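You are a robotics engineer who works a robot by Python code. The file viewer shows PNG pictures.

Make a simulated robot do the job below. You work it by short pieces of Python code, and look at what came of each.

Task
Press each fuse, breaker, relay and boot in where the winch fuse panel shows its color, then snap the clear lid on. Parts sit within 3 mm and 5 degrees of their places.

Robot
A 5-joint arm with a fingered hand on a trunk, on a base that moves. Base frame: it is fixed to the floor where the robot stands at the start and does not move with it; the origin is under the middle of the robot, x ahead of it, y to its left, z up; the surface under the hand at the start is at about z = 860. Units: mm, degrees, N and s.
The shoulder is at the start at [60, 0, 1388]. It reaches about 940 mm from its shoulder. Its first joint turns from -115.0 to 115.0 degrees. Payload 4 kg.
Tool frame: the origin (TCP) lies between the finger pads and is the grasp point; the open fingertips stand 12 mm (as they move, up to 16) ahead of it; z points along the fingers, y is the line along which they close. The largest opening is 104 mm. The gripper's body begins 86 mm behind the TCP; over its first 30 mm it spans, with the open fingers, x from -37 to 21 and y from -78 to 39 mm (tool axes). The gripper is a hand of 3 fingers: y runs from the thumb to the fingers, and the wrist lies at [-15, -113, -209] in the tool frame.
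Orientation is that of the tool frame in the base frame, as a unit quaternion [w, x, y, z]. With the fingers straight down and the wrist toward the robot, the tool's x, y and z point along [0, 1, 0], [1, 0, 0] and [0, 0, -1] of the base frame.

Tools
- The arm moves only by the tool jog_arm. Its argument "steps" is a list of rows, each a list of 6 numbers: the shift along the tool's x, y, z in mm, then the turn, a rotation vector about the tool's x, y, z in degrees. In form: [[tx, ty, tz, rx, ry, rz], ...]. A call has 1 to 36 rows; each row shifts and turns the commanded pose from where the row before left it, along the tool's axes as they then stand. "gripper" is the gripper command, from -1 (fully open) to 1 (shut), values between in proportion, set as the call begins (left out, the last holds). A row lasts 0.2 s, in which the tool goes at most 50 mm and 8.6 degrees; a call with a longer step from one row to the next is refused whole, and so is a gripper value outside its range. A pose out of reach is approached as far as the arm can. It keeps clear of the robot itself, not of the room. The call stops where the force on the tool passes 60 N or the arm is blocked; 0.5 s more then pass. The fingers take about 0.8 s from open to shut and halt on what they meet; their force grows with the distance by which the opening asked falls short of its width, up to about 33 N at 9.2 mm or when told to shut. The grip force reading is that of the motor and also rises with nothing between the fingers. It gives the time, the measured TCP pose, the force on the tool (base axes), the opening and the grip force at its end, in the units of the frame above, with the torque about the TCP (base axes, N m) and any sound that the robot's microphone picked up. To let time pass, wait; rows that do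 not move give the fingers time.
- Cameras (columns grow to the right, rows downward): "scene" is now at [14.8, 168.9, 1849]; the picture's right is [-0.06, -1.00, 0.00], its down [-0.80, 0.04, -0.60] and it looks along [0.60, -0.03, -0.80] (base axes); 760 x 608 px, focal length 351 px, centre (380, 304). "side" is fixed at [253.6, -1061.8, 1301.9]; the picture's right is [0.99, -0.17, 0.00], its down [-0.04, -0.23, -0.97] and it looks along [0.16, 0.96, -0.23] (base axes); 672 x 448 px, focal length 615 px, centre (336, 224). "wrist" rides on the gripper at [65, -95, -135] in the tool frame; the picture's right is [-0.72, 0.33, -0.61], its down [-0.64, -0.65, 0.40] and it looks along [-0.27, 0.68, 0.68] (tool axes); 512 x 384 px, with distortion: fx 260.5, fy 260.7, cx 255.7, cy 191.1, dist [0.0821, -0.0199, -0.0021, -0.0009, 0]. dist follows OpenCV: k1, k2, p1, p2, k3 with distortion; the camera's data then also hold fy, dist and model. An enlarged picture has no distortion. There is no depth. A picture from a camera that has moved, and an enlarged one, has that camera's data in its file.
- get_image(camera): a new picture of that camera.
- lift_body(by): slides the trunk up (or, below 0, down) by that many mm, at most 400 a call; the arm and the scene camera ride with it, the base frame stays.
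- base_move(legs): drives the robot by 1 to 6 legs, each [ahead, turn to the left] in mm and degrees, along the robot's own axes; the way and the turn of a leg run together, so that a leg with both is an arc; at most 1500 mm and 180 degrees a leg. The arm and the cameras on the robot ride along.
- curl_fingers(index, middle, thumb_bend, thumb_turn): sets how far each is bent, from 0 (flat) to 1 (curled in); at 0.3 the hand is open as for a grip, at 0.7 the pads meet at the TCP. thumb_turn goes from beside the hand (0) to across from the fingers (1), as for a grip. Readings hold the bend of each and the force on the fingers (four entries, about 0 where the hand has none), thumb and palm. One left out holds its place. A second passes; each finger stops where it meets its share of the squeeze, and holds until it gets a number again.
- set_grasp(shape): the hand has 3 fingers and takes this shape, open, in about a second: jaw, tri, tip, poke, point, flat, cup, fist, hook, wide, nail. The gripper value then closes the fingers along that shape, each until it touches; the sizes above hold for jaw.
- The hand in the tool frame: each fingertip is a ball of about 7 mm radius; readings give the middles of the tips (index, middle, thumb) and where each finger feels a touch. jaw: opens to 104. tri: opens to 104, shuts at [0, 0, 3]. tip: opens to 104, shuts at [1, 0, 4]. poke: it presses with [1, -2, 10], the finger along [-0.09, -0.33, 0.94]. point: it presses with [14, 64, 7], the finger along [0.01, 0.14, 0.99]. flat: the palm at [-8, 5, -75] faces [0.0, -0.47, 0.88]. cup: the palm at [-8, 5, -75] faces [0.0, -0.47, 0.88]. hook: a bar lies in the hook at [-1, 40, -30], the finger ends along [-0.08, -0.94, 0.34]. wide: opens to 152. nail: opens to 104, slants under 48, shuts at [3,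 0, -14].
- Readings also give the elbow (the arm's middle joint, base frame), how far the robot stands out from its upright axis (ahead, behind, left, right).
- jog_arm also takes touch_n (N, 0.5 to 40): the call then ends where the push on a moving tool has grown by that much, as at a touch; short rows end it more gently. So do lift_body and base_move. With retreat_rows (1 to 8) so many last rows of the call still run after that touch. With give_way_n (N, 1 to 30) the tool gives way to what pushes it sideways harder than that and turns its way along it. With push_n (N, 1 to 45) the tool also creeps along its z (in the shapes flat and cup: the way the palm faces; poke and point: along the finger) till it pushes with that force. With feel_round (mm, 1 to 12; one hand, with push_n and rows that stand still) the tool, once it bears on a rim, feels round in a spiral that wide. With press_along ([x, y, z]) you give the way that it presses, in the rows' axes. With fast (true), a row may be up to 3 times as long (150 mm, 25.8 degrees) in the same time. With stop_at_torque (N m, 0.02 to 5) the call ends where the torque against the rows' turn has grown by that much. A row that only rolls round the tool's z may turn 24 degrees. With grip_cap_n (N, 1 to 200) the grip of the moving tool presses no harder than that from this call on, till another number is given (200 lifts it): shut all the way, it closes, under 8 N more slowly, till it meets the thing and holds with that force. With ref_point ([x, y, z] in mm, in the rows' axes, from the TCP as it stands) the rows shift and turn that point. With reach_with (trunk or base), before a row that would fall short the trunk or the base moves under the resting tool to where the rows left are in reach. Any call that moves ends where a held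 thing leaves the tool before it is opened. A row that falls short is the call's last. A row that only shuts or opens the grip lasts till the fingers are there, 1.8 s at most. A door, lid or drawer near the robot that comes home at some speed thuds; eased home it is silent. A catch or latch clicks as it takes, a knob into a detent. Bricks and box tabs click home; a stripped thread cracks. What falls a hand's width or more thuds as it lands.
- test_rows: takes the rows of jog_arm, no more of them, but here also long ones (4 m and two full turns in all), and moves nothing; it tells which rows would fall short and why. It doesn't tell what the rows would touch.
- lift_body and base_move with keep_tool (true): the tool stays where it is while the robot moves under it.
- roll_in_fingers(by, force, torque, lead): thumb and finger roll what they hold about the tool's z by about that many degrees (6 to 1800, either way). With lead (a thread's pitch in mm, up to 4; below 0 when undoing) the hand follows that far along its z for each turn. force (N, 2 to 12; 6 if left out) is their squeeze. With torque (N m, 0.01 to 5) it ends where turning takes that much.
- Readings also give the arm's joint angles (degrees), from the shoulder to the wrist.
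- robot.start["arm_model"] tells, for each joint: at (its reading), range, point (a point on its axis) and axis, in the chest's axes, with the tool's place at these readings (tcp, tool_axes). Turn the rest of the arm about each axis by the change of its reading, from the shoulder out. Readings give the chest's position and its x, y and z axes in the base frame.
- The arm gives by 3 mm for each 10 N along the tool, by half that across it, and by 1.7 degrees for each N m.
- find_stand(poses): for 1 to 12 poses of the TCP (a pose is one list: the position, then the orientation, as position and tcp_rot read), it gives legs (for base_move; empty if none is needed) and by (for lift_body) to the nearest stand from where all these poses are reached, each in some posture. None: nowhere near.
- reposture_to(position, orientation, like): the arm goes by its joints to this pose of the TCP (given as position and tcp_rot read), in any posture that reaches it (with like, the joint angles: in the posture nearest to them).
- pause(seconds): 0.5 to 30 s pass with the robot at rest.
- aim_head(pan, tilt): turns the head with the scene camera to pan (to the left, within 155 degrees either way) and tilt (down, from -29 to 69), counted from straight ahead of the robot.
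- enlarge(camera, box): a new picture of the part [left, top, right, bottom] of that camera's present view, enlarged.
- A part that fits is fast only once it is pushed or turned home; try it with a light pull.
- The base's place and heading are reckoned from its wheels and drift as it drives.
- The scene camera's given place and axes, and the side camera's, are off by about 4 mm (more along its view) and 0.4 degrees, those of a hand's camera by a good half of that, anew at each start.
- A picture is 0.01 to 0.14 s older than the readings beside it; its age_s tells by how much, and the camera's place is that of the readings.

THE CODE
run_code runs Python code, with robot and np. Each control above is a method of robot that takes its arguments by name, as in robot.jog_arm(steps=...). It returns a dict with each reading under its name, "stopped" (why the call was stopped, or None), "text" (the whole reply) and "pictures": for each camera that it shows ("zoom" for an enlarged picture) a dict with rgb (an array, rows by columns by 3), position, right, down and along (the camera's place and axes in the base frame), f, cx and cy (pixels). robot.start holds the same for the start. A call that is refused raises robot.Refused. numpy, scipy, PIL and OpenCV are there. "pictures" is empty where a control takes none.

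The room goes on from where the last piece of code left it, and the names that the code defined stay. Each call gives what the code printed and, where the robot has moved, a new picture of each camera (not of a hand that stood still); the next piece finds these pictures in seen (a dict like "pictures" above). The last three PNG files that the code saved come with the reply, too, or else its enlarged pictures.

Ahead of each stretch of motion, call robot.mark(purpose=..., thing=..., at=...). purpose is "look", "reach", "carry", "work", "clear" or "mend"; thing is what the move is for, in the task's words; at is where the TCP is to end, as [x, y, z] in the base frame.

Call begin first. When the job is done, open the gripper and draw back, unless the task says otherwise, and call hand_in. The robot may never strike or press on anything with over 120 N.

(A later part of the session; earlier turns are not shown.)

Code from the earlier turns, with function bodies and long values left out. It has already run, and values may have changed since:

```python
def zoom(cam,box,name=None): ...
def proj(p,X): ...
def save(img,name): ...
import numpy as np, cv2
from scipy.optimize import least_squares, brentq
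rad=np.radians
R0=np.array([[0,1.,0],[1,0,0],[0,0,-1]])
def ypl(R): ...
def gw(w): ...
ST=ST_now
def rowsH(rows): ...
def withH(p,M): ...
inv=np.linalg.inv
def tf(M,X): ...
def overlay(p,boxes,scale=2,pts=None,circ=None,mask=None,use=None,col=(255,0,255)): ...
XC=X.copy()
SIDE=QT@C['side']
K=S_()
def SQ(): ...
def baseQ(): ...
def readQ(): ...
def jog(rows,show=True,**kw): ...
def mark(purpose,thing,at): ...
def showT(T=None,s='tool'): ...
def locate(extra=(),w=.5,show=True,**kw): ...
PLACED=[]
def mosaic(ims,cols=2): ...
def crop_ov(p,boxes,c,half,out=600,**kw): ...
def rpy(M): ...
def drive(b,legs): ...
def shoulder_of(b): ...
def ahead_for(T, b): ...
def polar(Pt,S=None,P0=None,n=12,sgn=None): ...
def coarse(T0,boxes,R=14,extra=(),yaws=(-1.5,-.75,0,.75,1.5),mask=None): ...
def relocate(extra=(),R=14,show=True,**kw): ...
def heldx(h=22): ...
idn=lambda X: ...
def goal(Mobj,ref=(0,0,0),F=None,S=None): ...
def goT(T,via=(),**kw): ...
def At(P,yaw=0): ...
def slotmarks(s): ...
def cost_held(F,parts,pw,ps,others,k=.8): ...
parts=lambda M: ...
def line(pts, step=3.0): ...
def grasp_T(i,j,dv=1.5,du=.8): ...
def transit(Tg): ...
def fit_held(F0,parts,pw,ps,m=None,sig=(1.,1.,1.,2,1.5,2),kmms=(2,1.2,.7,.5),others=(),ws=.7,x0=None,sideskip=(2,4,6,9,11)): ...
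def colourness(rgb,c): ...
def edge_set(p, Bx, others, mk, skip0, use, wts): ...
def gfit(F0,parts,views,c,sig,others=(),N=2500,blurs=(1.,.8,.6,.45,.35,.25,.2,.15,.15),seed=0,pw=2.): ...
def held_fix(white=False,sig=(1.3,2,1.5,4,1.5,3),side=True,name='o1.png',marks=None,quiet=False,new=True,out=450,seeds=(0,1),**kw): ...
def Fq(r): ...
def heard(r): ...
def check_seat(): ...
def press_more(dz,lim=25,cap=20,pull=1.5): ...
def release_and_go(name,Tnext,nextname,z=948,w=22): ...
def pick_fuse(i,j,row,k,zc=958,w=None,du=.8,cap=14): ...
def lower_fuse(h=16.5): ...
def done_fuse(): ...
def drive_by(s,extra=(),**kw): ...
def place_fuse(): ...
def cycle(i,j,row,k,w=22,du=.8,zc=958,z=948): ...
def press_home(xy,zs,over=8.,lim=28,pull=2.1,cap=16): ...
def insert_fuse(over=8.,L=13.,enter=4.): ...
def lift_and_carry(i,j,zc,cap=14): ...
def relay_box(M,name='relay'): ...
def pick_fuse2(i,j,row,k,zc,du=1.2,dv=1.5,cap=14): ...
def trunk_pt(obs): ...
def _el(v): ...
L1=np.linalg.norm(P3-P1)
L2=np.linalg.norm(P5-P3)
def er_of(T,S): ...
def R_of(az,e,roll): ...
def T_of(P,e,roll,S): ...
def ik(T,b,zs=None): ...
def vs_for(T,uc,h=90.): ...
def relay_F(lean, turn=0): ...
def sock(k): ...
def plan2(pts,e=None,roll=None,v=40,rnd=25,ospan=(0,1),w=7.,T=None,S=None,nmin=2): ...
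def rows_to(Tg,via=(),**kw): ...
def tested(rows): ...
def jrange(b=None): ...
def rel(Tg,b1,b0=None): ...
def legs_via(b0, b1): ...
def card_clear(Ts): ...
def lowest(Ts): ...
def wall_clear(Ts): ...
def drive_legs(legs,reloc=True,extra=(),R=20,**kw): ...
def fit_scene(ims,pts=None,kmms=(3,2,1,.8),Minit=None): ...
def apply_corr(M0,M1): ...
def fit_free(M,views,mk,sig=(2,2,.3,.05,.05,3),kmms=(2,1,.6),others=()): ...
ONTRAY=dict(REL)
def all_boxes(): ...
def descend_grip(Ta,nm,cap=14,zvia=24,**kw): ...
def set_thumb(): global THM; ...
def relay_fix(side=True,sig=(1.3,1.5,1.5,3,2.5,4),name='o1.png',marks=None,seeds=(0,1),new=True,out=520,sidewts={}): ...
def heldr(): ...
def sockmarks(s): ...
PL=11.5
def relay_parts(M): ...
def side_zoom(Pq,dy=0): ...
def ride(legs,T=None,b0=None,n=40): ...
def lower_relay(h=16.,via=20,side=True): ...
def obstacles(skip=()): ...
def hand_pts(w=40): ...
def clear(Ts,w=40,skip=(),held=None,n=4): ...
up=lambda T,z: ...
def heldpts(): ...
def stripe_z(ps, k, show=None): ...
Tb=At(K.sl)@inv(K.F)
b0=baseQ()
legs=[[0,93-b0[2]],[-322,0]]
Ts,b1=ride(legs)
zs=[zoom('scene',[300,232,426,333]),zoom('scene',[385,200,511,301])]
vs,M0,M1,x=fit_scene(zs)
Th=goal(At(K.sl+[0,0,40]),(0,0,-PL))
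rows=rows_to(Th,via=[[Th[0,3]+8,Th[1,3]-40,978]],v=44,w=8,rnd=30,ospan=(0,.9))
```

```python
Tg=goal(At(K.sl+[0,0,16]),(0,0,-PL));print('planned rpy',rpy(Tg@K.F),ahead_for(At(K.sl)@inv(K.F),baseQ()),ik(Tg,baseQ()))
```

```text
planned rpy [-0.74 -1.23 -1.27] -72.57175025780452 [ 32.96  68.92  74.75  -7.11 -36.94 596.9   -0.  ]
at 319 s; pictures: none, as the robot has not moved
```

```python
M=lower_relay(h=16,via=12)
```

```text
planned rpy [-0.74 -1.23 -1.27]
t 320.3 read [ 45.21  84.39 929.2 ] [ 88.63 -24.44  -0.13] F [ 0.36 -0.22  0.3 ] w 22.6 ff 14.1 stop None ['touch: [[6.0, 12.6, 4.0], [-10.8, 12.9, 3.8], [-0.2, -14.4, 3.4]]']
fix [ 0.33  0.65 -0.73 -0.02 -0.07  0.14] (590, 0.104, 0.86)
tool [ 45.68  84.19 929.82] [ 88.58 -24.54  -0.07]
held [-0.17 -0.2   0.29  0.6  -0.28  0.32] [0.56 0.52] 254 base [ 50.24  81.77 911.38] tip [ 50.56  81.72 899.89] rpy [-0.21 -1.64 -0.87] 2nd [ 0.   -0.   -0.   -0.    0.01  0.01]
at 320 s; pictures: scene, wrist, side, o1.png
```

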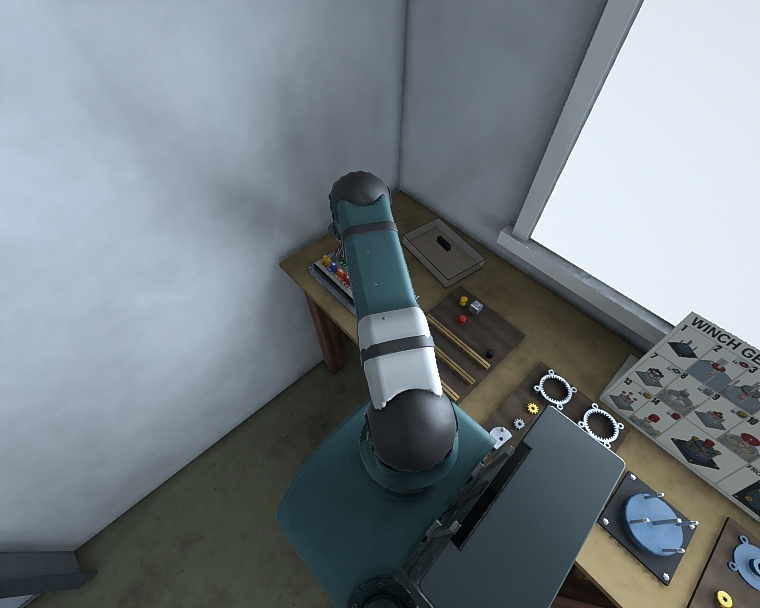

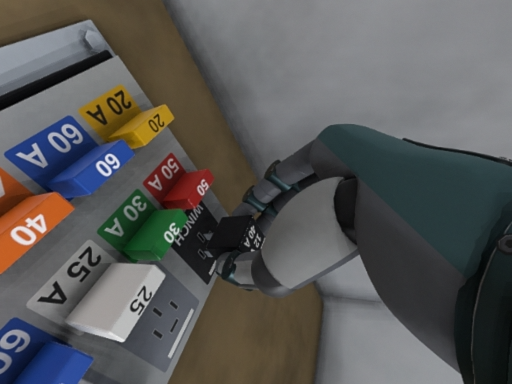

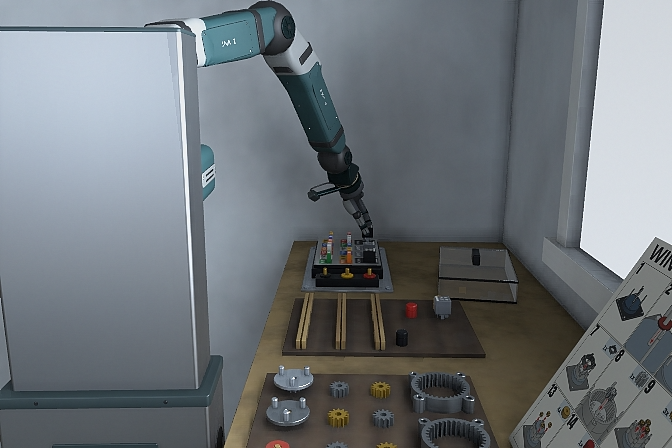

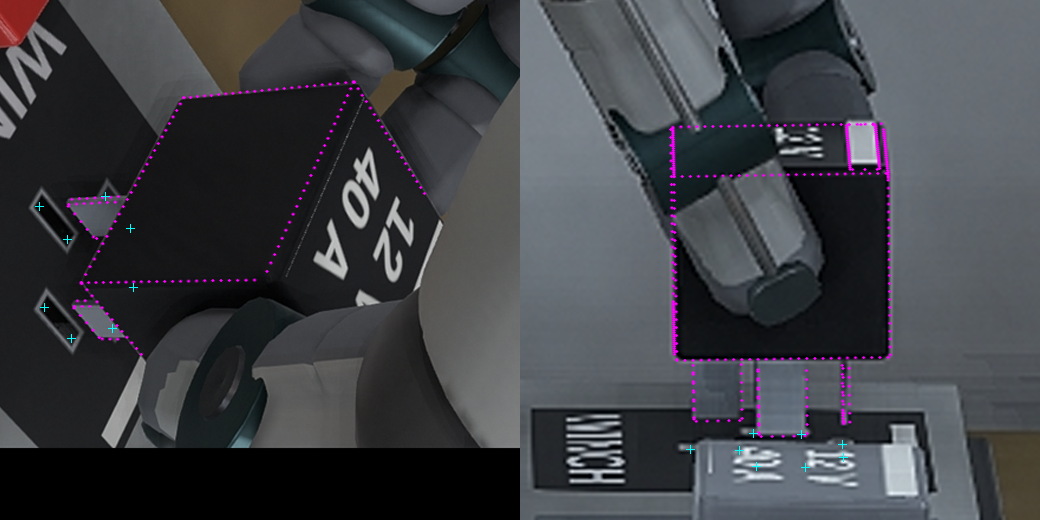

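```python
ok=insert_fuse(over=8.,L=PL,enter=4.);print(ok,ST['finger forces'],ST['fingertips'])
locate(heldr(),kmms=(2.5,1.2,.6));M=relay_fix(sig=(.7,.8,1.5,1.5,1.5,1.5));print('seat error',M[:3,3]-K.sl)
```

```text
t 321.4 read [ 46.19  82.93 922.8 ] [ 88.6  -24.68  -0.16] F [-0.66 -0.68  3.2 ] w 22.7 ff 13.8 stop None ['touch: [[5.9, 12.9, 3.8], [-11.2, 12.8, 4.0], [1.0, -15.0, 2.9]]']
t 323.6 read [ 45.25  85.89 913.6 ] [ 88.56 -24.75  -0.54] F [-2.38 -2.03 14.6 ] w 24.2 ff 16.1 stop None ['mean force: [-2.26, -1.25, 17.22]', 'touch: [[5.9, 12.0, 4.6], [-12.0, 12.7, 2.7], [-1.8, -15.5, 1.8]]', 'heard: snap']
!! reading differs from reckoning by 7.743596235054424
t 324.6 read [ 46.27  83.46 916.8 ] [ 88.58 -24.45  -0.02] F [ 0.53 -0.49 -4.8 ] w 23.2 ff 16.2 stop None ['mean force: [0.21, -0.41, -4.47]', 'touch: [[6.7, 13.0, 4.2], [-12.7, 12.6, 3.7], [-1.4, -15.0, 2.1]]']
!! reading differs from reckoning by 8.289966794159104
pressed [-1.89 -1.76 17.22] pulled [ 0.3  -0.35 -4.47] []
True [8.3, 5.0, 0.0, 0.1, 13.2, 0.1] [[5.8, 16.9, 4.4], [-10.8, 17.8, 3.8], [-1.2, -20.3, 1.5]]
fix [-1.48  1.01 -1.08 -0.13 -0.02  0.04] (558, 0.096, 0.91)
tool [ 44.79  84.47 915.72] [ 88.63 -24.48   0.11]
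held [ 0.41 -0.55  0.72 -1.18 -1.58  0.27] [0.33 0.46] 152 base [ 50.17  81.08 898.05] tip [ 50.8   80.76 886.57] rpy [-1.58 -3.15 -0.56] 2nd [-0.01 -0.02  0.02  0.03  0.06  0.17]
seat error [-0.03  0.08  2.24]
at 325 s; pictures: scene, wrist, side, o1.png
```

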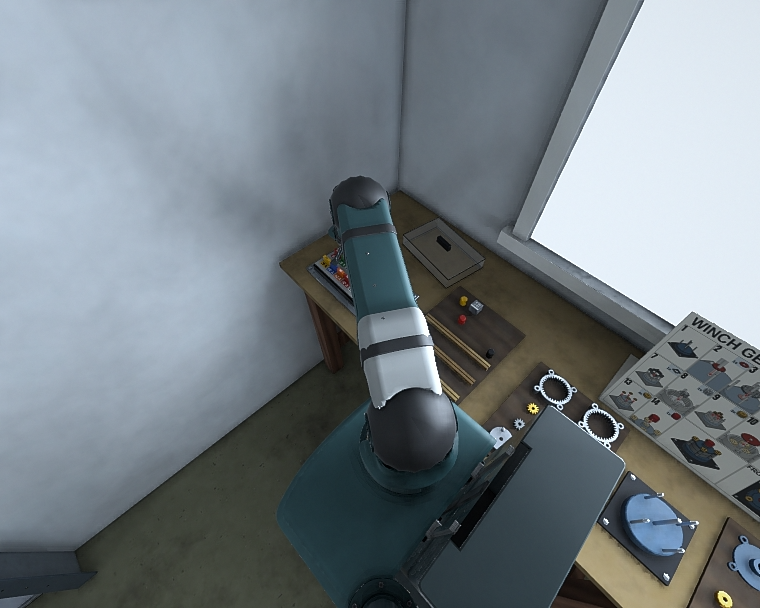

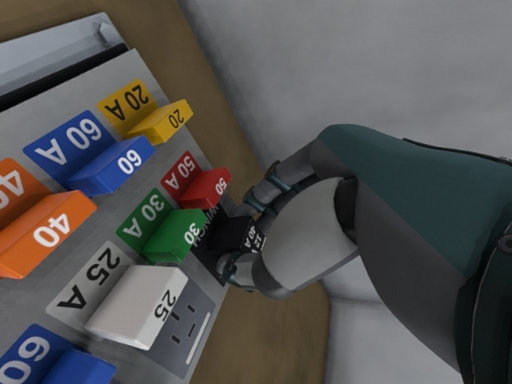

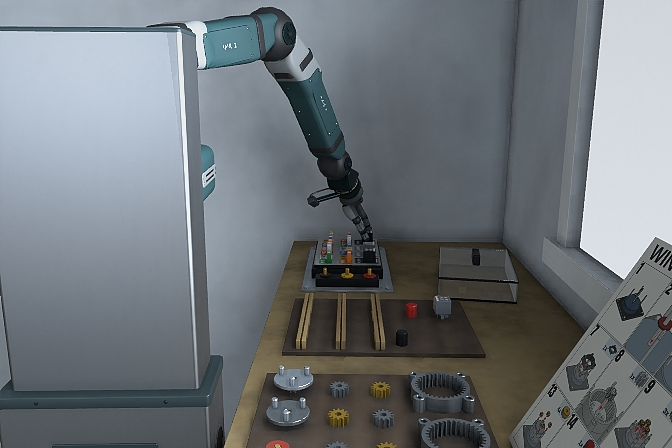

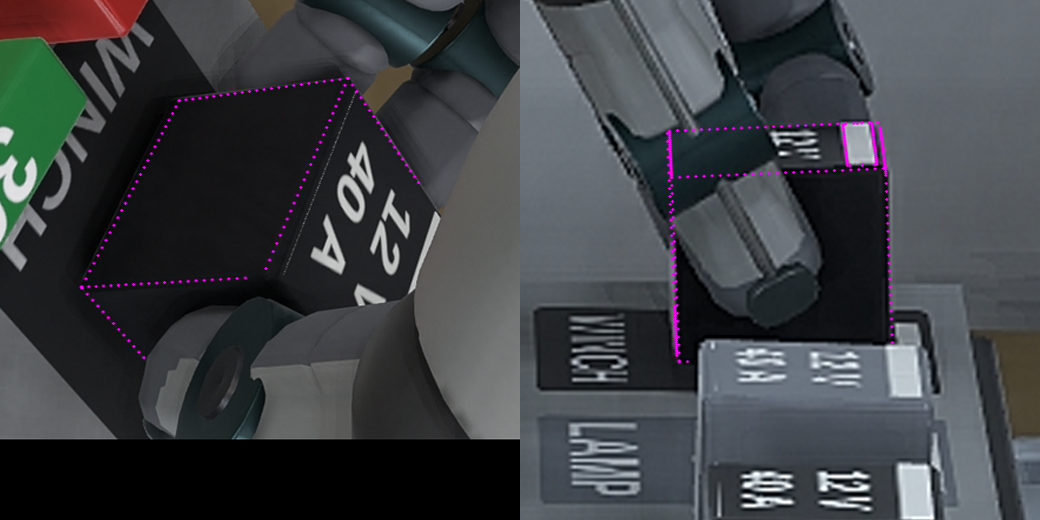

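```python
ps=withH(side_zoom(np.array([50,0,915.])),SIDE)
def stripe_dz(ps,k):
    q,sc_,y0,col=stripe_z(ps,k);s=sock(k);e0,e1=proj(ps,s+[11.25,12.7,25])[0][1],proj(ps,s+[11.25,-12.7,25])[0][1]
    print(k,'expected',round(e0,1),round(e1,1),'px/mm',round(sc_,2),list(zip(range(y0,y0+len(col)),col.tolist())))
for k in(3,2,0): stripe_dz(ps,k)
save(crop_ov(ps,all_boxes()+[relay_box(At(sock(0)),'placed')],np.array([50,81,912.]),26,800),'o1.png')
pw=withH(zoom('wrist',[195,205,280,269]),K.T@XC);im=dict(pw,rgb=(255*(pw['rgb']/255.)**.5).astype(np.uint8))
save(overlay(im,[relay_box(At(sock(0)),'placed')]+all_boxes(),scale=2),'o2.png')
```

```text
3 expected 256.2 274.4 px/mm 2.64 [(248, 70), (249, 70), (250, 73), (251, 64), (252, 44), (253, 202), (254, 201), (255, 199), (256, 198), (257, 199), (258, 199), (259, 198), (260, 197), (261, 197), (262, 196), (263, 196), (264, 195), (265, 195), (266, 195), (267, 195), (268, 197), (269, 212), (270, 163), (271, 33), (272, 16), (273, 30), (274, 39), (275, 27), (276, 30), (277, 28)]
2 expected 219.7 236.5 px/mm 2.54 [(212, 109), (213, 105), (214, 110), (215, 99), (216, 159), (217, 185), (218, 183), (219, 184), (220, 186), (221, 187), (222, 189), (223, 189), (224, 191), (225, 187), (226, 188), (227, 189), (228, 190), (229, 190), (230, 192), (231, 210), (232, 121), (233, 102), (234, 108), (235, 101), (236, 93), (237, 86), (238, 82), (239, 84)]
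0 expected 153.9 168.6 px/mm 2.37 [(146, 66), (147, 78), (148, 132), (149, 128), (150, 130), (151, 137), (152, 145), (153, 156), (154, 162), (155, 168), (156, 174), (157, 173), (158, 172), (159, 204), (160, 43), (161, 8), (162, 22), (163, 30), (164, 23), (165, 22), (166, 21), (167, 20), (168, 21), (169, 20), (170, 20), (171, 20), (172, 18)]
at 325 s; pictures: o1.png, o2.png
```

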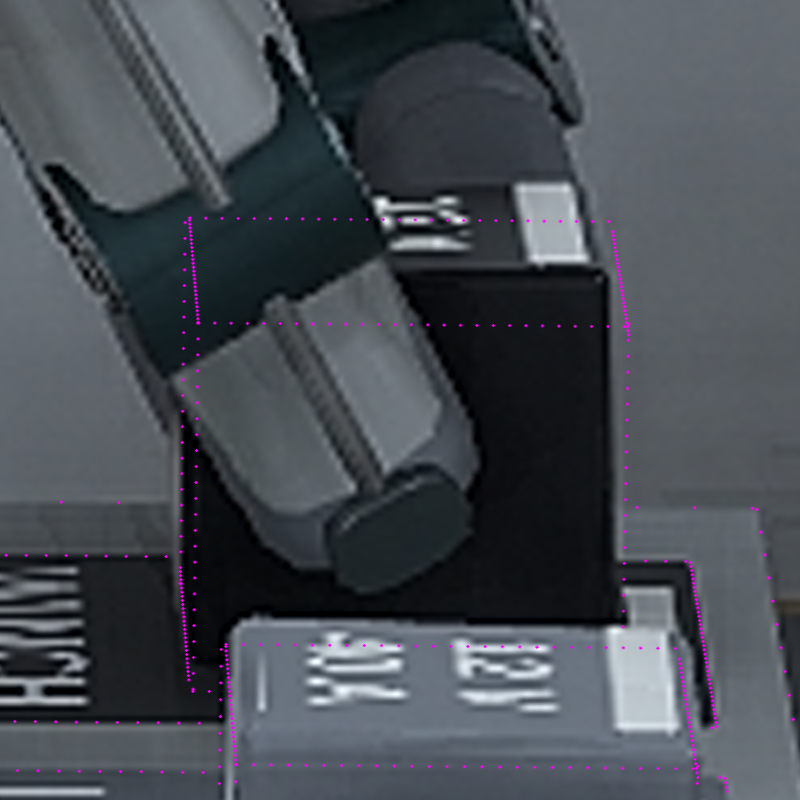

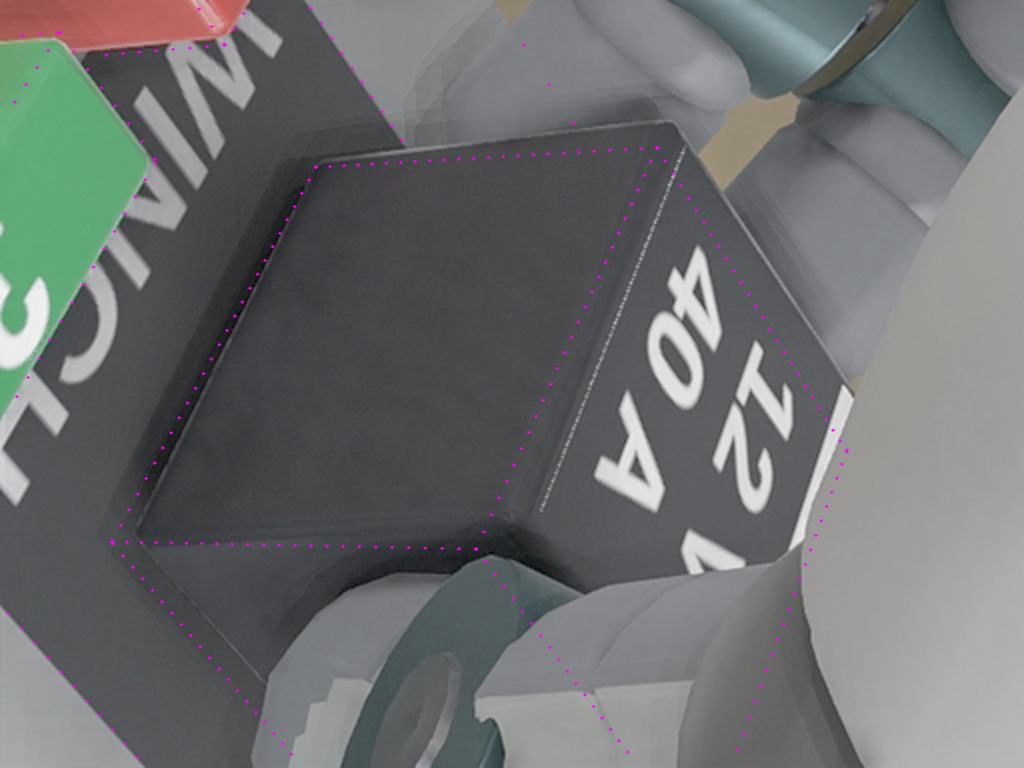

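```python
print(ST['torque'])
def stripe_meas(k,ps=None):
    ps=withH(side_zoom(np.array([50,0,915.])),SIDE) if ps is None else ps
    q,sc_,y0,col=stripe_z(ps,k);s=sock(k);e0,e1=proj(ps,s+[11.25,12.7,25])[0][1],proj(ps,s+[11.25,-12.7,25])[0][1]
    g=np.diff(col.astype(float));i0=np.argmax(g[:12]);i1=12+np.argmin(g[12:])
    c=lambda i,sg:np.average(np.arange(max(i-1,0),i+2),weights=np.maximum(sg*g[max(i-1,0):i+2],0))+y0+1
    a,b=c(i0,1),c(i1,-1);return np.round([((e0+e1)-(a+b))/2/sc_,(b-a)/(e1-e0)],2)
print([stripe_meas(k,ps) for k in(3,2,0)])
p0=K.T[:3,3].copy();mark('work',K.nm,p0+[.8,-.8,-2])
r=jog(line([p0+[.8,-.8,-4],p0+[.8,-1.6,-15.5]],2.5)+[[0]*6]*2,touch_n=32,gripper=1,grip_cap_n=19);print(Fq(r),heard(r),ST['finger forces'],ST['fingertips'],ST['torque'])
K.T=readQ();locate(heldr(),kmms=(2.5,1.2,.6));M=relay_fix(sig=(.7,1.2,1.5,2,2,1.5));print('seat error',M[:3,3]-K.sl)
ps=withH(side_zoom(np.array([50,0,915.])),SIDE);print([stripe_meas(k,ps) for k in(3,2,0)])
save(crop_ov(ps,all_boxes()+[relay_box(At(sock(0)),'placed')],np.array([50,81,912.]),26,800),'o2.png')
```

```text
[-0.01, 0.01, 0.03]
[array([1.27, 0.98]), array([1.51, 0.94]), array([3.05, 0.84])]
t 326.6 read [ 45.45  84.67 912.4 ] [ 88.64 -24.83  -0.77] F [-1.   -0.56 17.9 ] w 22.6 ff 19.1 stop None ['mean force: [-1.76, 0.11, 17.73]', 'touch: [[5.7, 13.4, 4.2], [-11.2, 13.9, 3.4], [-1.8, -15.3, 2.1]]']
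!! reading differs from reckoning by 12.313146923040476
[-1.73 -0.32 17.73] [] [12.1, 7.2, 0.0, 0.1, 20.0, 0.0] [[6.1, 16.3, 3.9], [-10.4, 17.2, 2.4], [-1.5, -20.3, 2.2]] [0.02, -0.03, -0.03]
fix [-0.24 -0.65  0.23 -0.17 -0.03 -0.07] (555, 0.099, 0.9)
tool [ 45.21  84.02 912.63] [ 88.57 -24.86  -0.6 ]
held [ 0.5   0.12  1.81 -0.38  1.65 -0.19] [0.3  0.45] 143 base [ 50.62  80.89 896.78] tip [ 51.    80.64 885.28] rpy [-1.24 -1.9  -0.86] 2nd [-0.   -0.01  0.01  0.01  0.01  0.05]
seat error [ 0.42 -0.11  0.96]
[array([1.27, 0.98]), array([1.51, 0.94]), array([1.47, 0.92])]
at 327 s; pictures: scene, wrist, side, o1.png, o2.png
```

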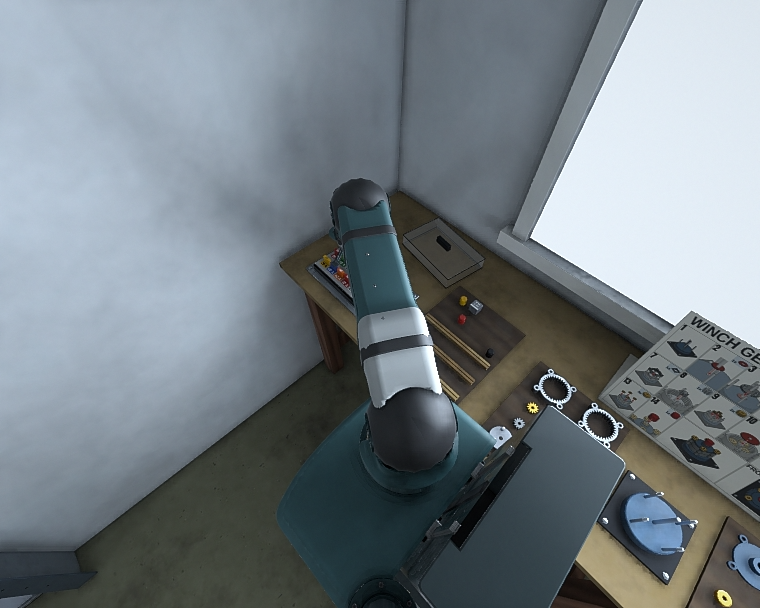

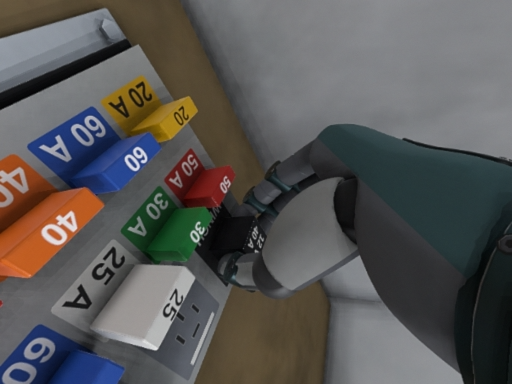

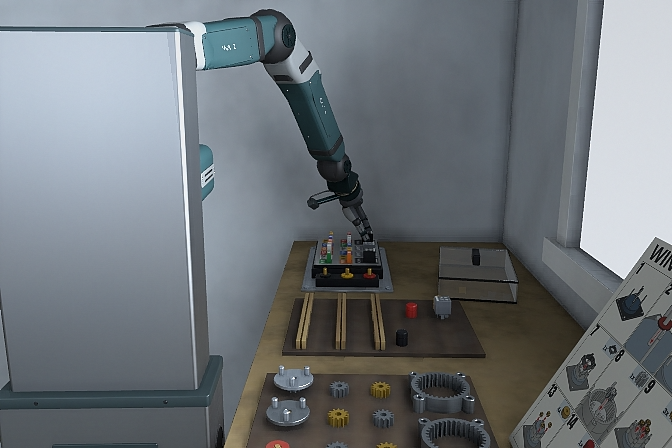

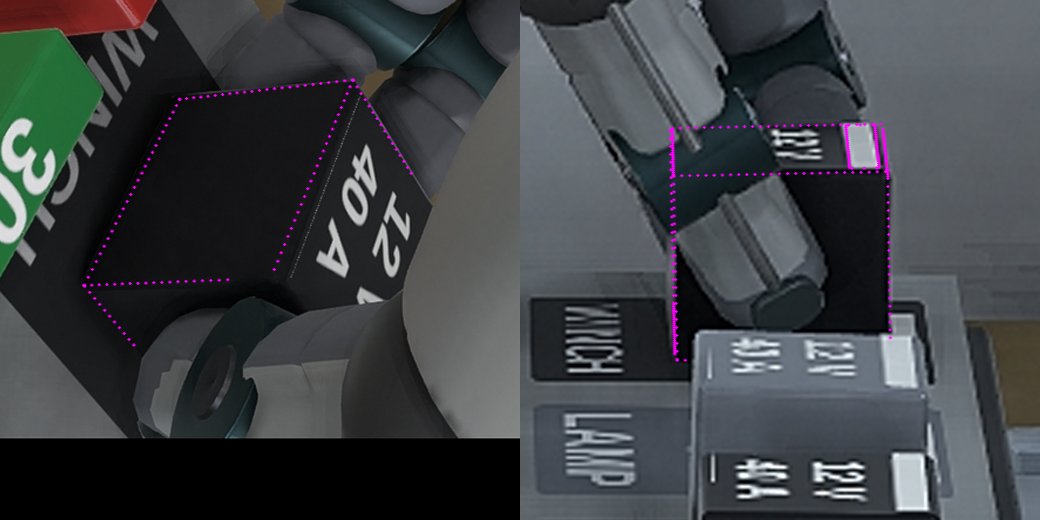

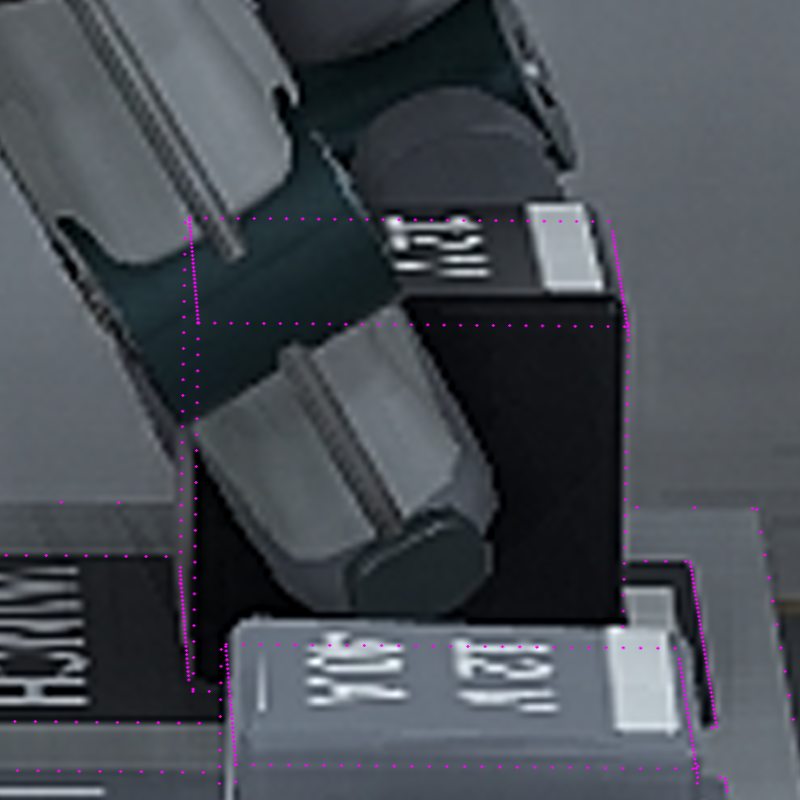

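```python
p0=K.T[:3,3].copy()
r=jog(line([p0+[0,.6,11.5]],4)+[[0]*6]*2);print(Fq(r),heard(r),ST['finger forces'],ST['torque'])
K.T=readQ()
ps=withH(side_zoom(np.array([50,0,915.])),SIDE);print([stripe_meas(k,ps) for k in(3,2,0)])
save(crop_ov(ps,all_boxes()+[relay_box(At(sock(0)),'placed')],np.array([50,81,912.]),26,800),'o2.png')
```

```text
t 327.7 read [ 46.01  84.1  913.2 ] [ 88.47 -24.57  -0.17] F [-0.11  2.13  1.4 ] w 22.4 ff 19.3 stop None ['mean force: [-0.13, 1.43, 0.52]', 'touch: [[5.3, 13.0, 3.3], [-11.5, 13.1, 3.1], [-0.4, -15.1, 3.1]]']
!! reading differs from reckoning by 10.971849105783267
[-0.47  1.36  0.52] [] [11.7, 6.3, 0.0, 0.0, 16.6, 0.1] [0.04, 0.03, 0.06]
[array([1.27, 0.98]), array([1.51, 0.94]), array([1.45, 0.93])]
at 328 s; pictures: scene, wrist, side, o2.png
```

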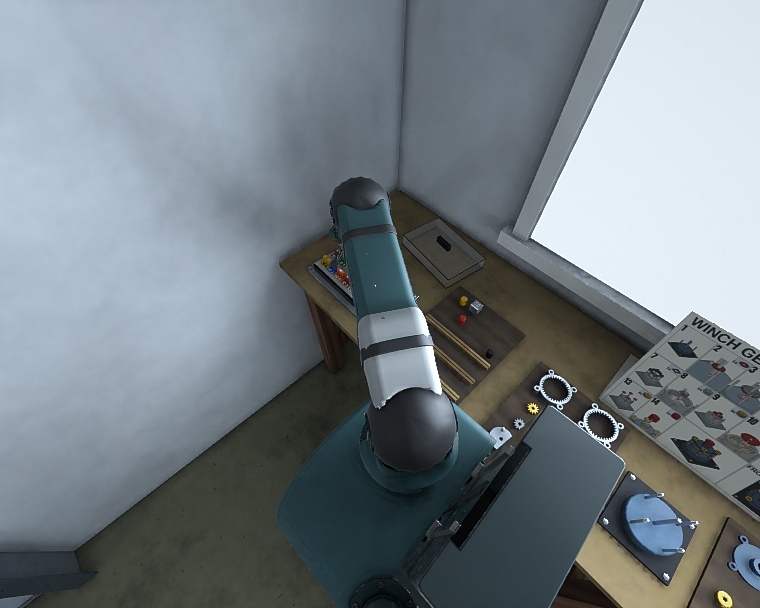

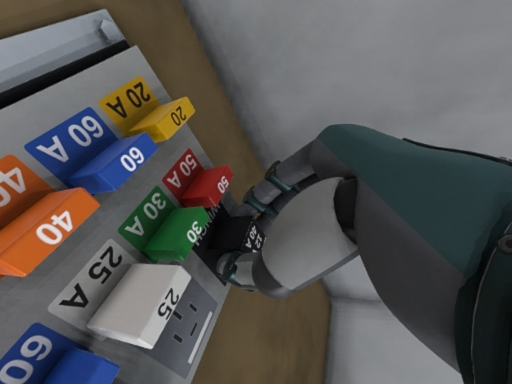

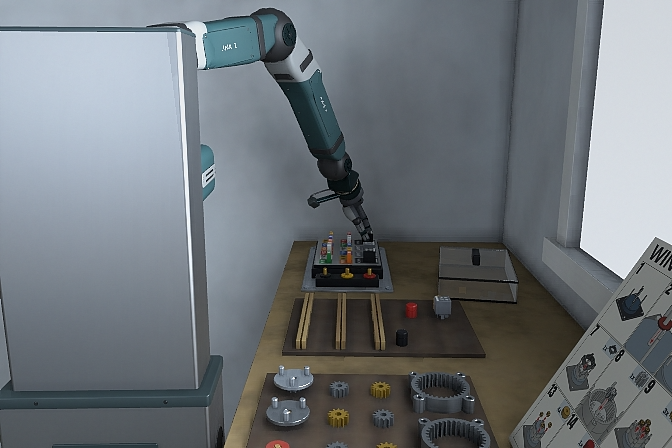

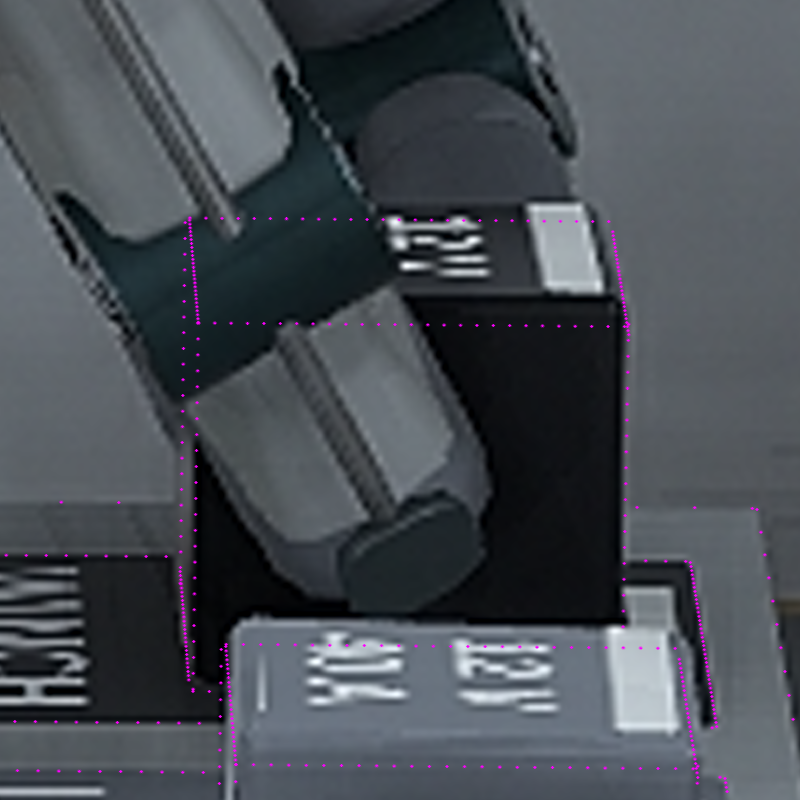

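```python
p0=K.T[:3,3].copy()
r=jog(line([p0+[0,0,4.2]],4.2)+[[0]*6]*2);print(Fq(r),heard(r),ST['finger forces'],ST['torque'])
K.T=readQ()
ps=withH(side_zoom(np.array([50,0,915.])),SIDE);print([stripe_meas(k,ps) for k in(3,2,0)])
save(crop_ov(ps,all_boxes()+[relay_box(At(sock(0)),'placed')],np.array([50,81,912.]),26,800),'o2.png')
```

```text
t 328.4 read [ 45.75  84.76 914.5 ] [ 88.48 -24.44  -0.15] F [ 0.85  1.55 -7.7 ] w 22.0 ff 19.1 stop None ['mean force: [0.89, 1.36, -6.42]', 'touch: [[6.2, 13.5, 3.2], [-10.8, 13.1, 4.2], [-1.8, -15.0, 2.5]]']
[ 0.54  1.53 -6.42] [] [10.6, 5.6, 0.0, 0.0, 15.6, 0.0] [0.04, 0.03, 0.07]
[array([1.27, 0.98]), array([1.51, 0.94]), array([1.42, 0.94])]
at 328 s; pictures: scene, wrist, side, o2.png
```

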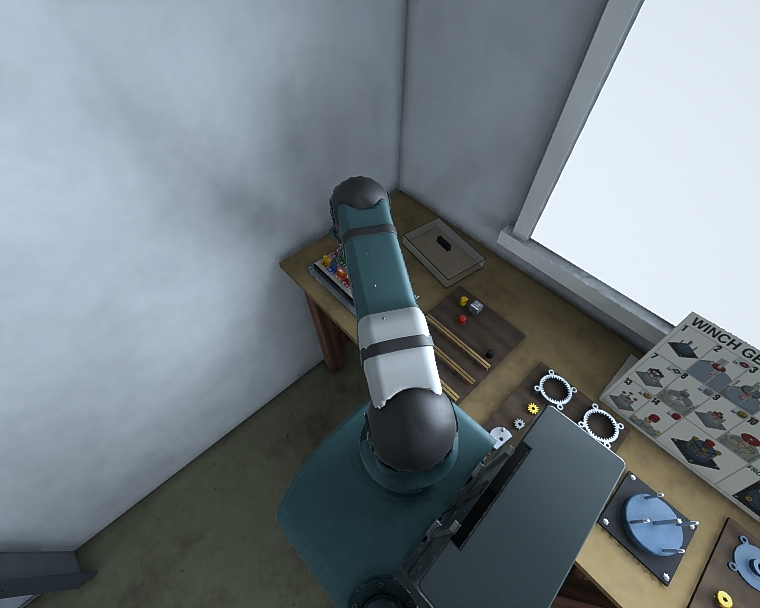

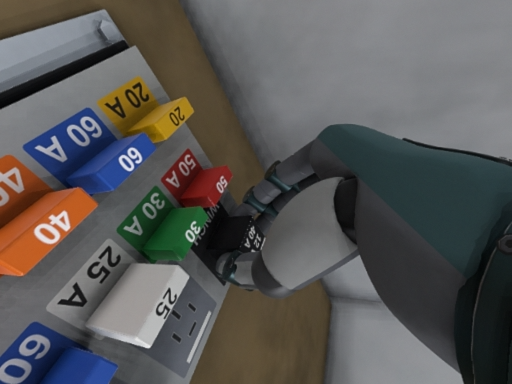

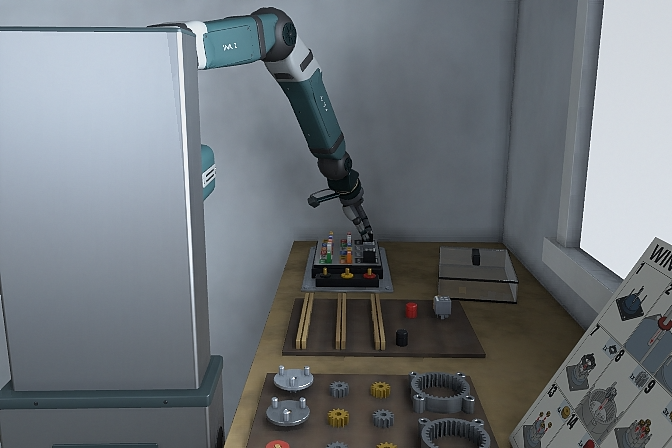

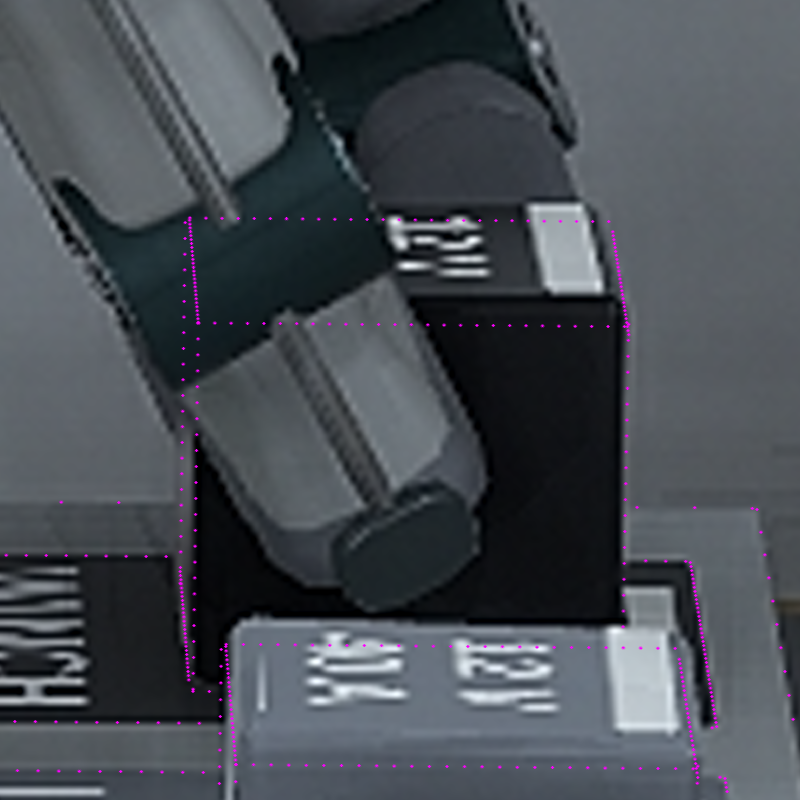

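```python
PLACED.append(relay_box(At(K.sl),'placed'))
b1=baseQ();print(b1,SQ())
ln=brentq(lambda l:ahead_for(ONTRAY['greyA']@inv(relay_F(l)),b1),5,25);Ta=ONTRAY['greyA']@inv(relay_F(ln));print(ln,ik(Ta,b1),ik(up(Ta,30),b1),L1+L2)
print(clear([up(Ta,z) for z in range(0,40,3)],41,skip=('greyA',)))
Th=up(Ta,30);p0=K.T[:3,3].copy();Tc=up(K.T,3.3)
rows=rows_to(Th,via=[[p0[0],p0[1],978],[Th[0,3]-10,Th[1,3]+15,975]],v=42,w=8.4,rnd=28,ospan=(.08,.9),T=Tc);print(len(rows));print(jrange());print(clear(K.poses[2:],35,n=6),wall_clear(K.poses))
for T in K.poses: print(np.round(T[:3,3]),end=' ')
print(tested(rows+rowsH.__globals__['plan2']([Ta[:3,3]],T=K.poses[-1])))
```

```text
[-313.57 -579.57   92.74] [-316.44 -519.64 1303.56]
17.68169166411907 [  70.52   91.07   32.69   96.71 -152.09  686.94   -0.  ] [  70.52   85.17   39.51   95.79 -152.09  678.39   -0.  ] 697.9615160976477
[('red', -0.3), ('tray', 15.8), ('yellow', 25.0), ('rack2b', 60.2)]
19
[[  32.92   58.05   39.51   -7.85 -152.09  572.89   -0.  ]
 [  70.52   85.17   81.98   95.79  -36.93  678.39    0.  ]]
[('greyA', 11.3), ('placed[50, 81]', 23.5), ('placed[50, -81]', 26.6), ('placed[50, -27]', 28.2), ('red', 28.7), ('yellow', 36.3)] 90.82733237148938
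[ 46.  85. 918.] [ 46.  85. 932.] [ 46.  84. 959.] [ 54.  55. 978.] [ 63.  23. 978.] [ 71.  -5. 977.] [ 79. -30. 977.] [ 86. -55. 977.] [ 92. -79. 977.] [  99. -102.  977.] [ 106. -126.  976.] [ 113. -150.  976.] [ 120. -175.  976.] [ 128. -201.  976.] [ 136. -230.  976.] [ 145. -261.  976.] [ 155. -298.  975.] [ 167. -335.  966.] [ 173. -346.  942.] [ 176. -351.  929.] every row is in reach
at 328 s; pictures: scene, wrist, side
```

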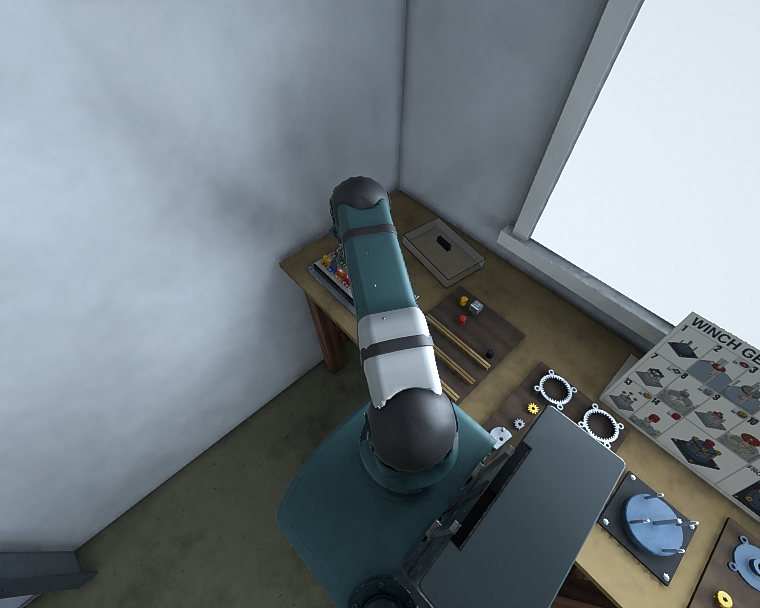

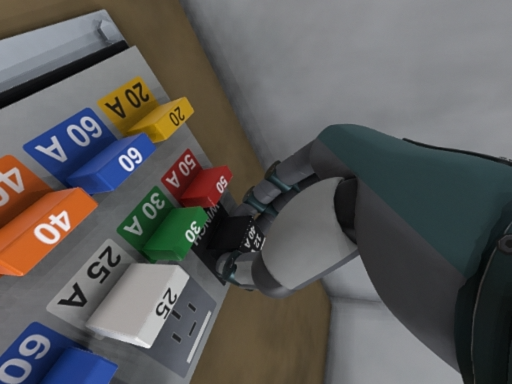

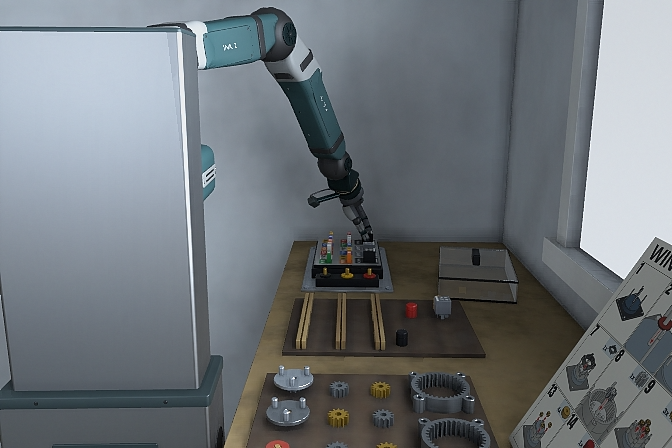

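```python
mark('reach','grey relay',Th[:3,3]);K.T=Tc
jog([[0]*6]*2+rows,gripper=gw(37),grip_cap_n=14);K.T=readQ();print(ST['fingertips'],ST['joint angles'],ST['chest position'])
locate(kmms=(4,2.5,1.2,.6),w=1.)
pw=withH(zoom('wrist',[150,190,310,310]),K.T@XC);ps=withH(side_zoom(np.array([160,-350,905.])),SIDE)
save(mosaic([crop_ov(pw,all_boxes(),tf(ONTRAY['greyA'],[0,0,20])[0],45,700),crop_ov(ps,all_boxes(),np.array([160,-350,910.]),55,700)]),'o1.png')
ps=withH(side_zoom(np.array([50,0,915.])),SIDE);print([stripe_meas(k,ps) for k in(3,2,0)])
```

```text
t 334.6 read [ 174.42 -351.94  929.7 ] [179.98  17.68   0.18] F [-0.41  0.83  0.5 ] w 37.0 ff 0.0 stop None []
[[6.4, 26.1, 4.0], [-9.9, 26.9, 4.4], [-0.4, -26.5, 3.2]] [70.7, 84.8, 0.0, 40.0, 0.0, 95.6, -152.0] [82.1, -155.5, 1302.7]
fix [ 0.06 -1.35  0.49 -0.11 -0.    0.23] (623, 0.121, 0.77)
tool [ 174.48 -353.29  930.19] [-179.79   17.79    0.19]
[array([1.25, 0.99]), array([1.49, 0.95]), array([1.42, 0.94])]
at 335 s; pictures: scene, wrist, side, o1.png
```

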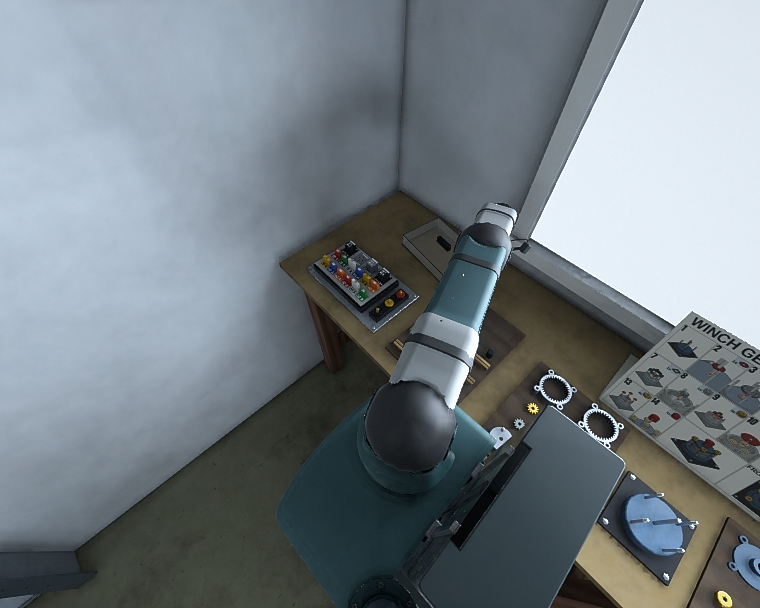

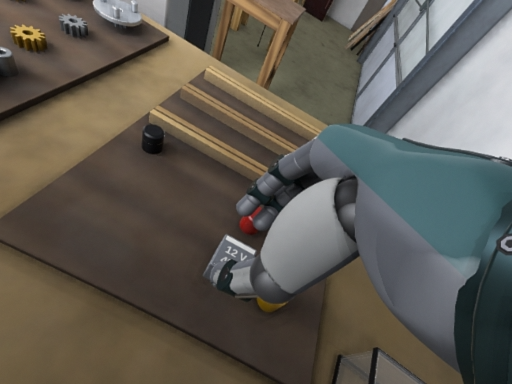

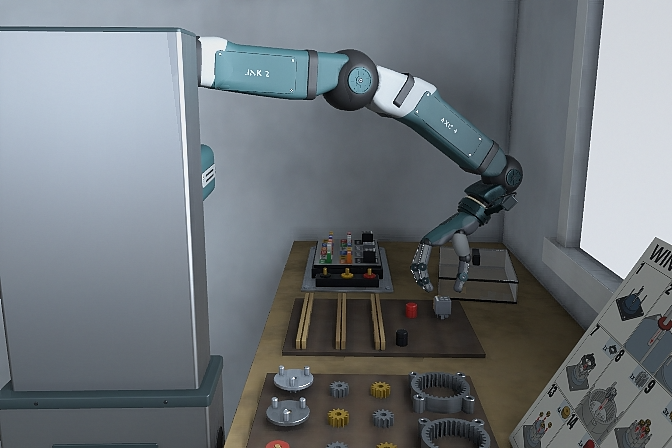

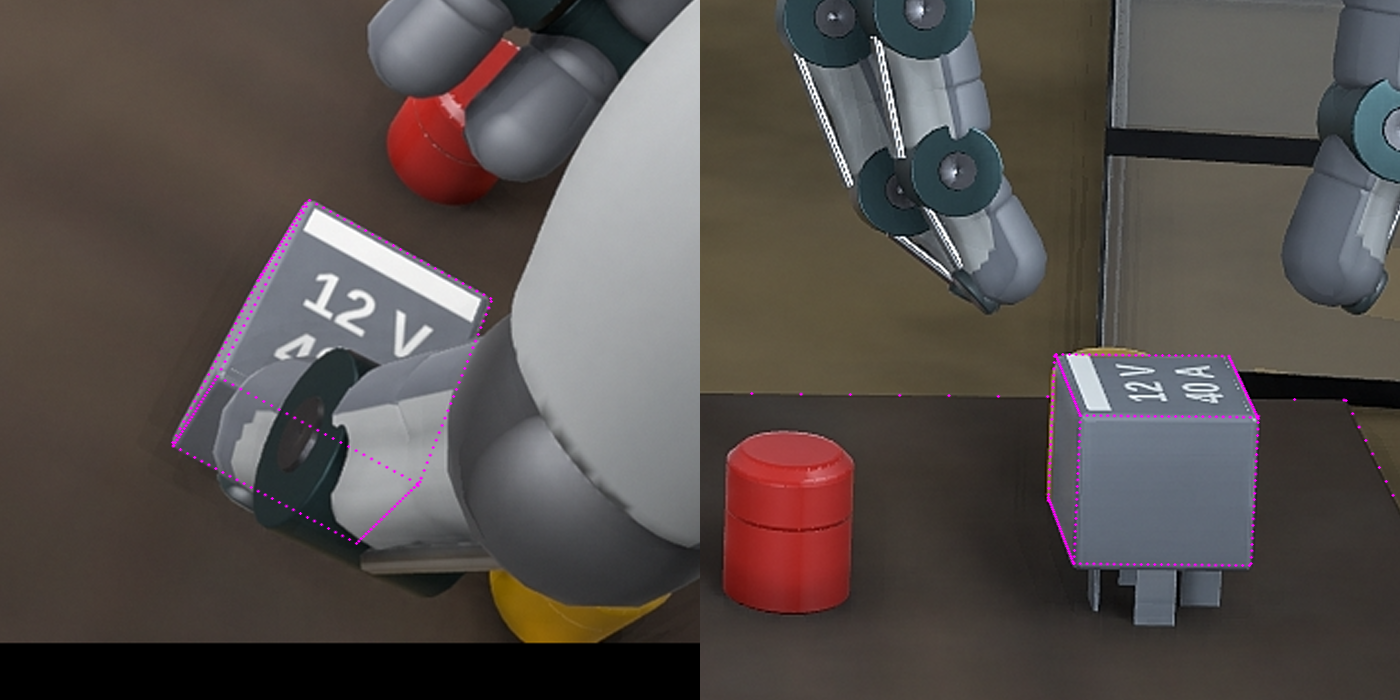

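```python
res=fit_free(ONTRAY['greyA'],[pw,withH(side_zoom(np.array([160,-350,905.])),SIDE)],lambda M:[relay_box(M,'held')],others=[]);print(res[0][:3,3],rpy(res[0]),res[1:])
Mg=At([res[0][0,3],res[0][1,3],879.3],ypl(res[0][:3,:3]@R0)[0])
Ta=Mg@inv(relay_F(17.7));Ta[0,3]+=.9;showT(Ta)
descend_grip(Ta,'grey relay',zvia=20)
K.nm='grey relay';K.c='e';K.sl=sock(1);ONTRAY.pop('greyA');K.F=inv(K.T)@Mg
locate(heldr(),kmms=(2.5,1.2,.6));K.F=inv(K.T)@Mg
M=relay_fix(side=True,sig=(1.5,1.5,1,2,2,2));print('F ypl',np.round(ypl(inv(K.F)[:3,:3]),2),inv(K.F)[:3,3])
```

```text
[ 176.73 -350.26  879.64] [  -0.03   -0.02 -179.7 ] (array([ 0.01,  0.2 ,  0.08,  0.01, -0.01,  0.03]), np.float64(0.14389641577610787))
tool [ 176.84 -350.83  898.8 ] [-179.7   17.7   -0. ]
ik [  70.5    92.39   29.89   98.25 -151.79  689.75    0.  ]
t 336.0 read [ 177.68 -352.07  898.  ] [-179.65   17.86    0.02] F [-0.15  0.17  0.1 ] w 37.0 ff 0.1 stop None []
t 337.3 read [ 177.85 -351.92  898.  ] [-179.71   17.85    0.19] F [ 0.15 -0.17  0.1 ] w 24.1 ff 14.5 stop None ['mean force: [-0.34, 0.18, -0.06]', 'touch: [[6.7, 14.1, 3.9], [-11.3, 14.5, 3.9], [0.0, -14.1, 3.1]]']
[7.7, 4.2, 0.1, 0.0, 12.0, 0.0] [[6.7, 20.1, 4.3], [-12.1, 19.5, 4.3], [-0.3, -18.9, 3.4]]
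fix [-0.13 -0.03 -1.78  0.06 -0.2  -0.13] (548, 0.091, 0.77)
tool [ 176.7  -350.85  897.02] [-179.81   17.85    0.21]
held [-1.29  0.43  0.34 -1.05  1.05 -1.81] [0.65 0.35] 203 base [ 178.35 -350.37  879.64] tip [ 178.56 -350.16  868.15] rpy [ -1.63  -1.63 178.47] 2nd [-0.   -0.    0.    0.02 -0.   -0.02]
F ypl [ 1.69 18.88 -0.86] [ 1.31  0.2  17.41]
at 337 s; pictures: scene, wrist, side, o1.png
```

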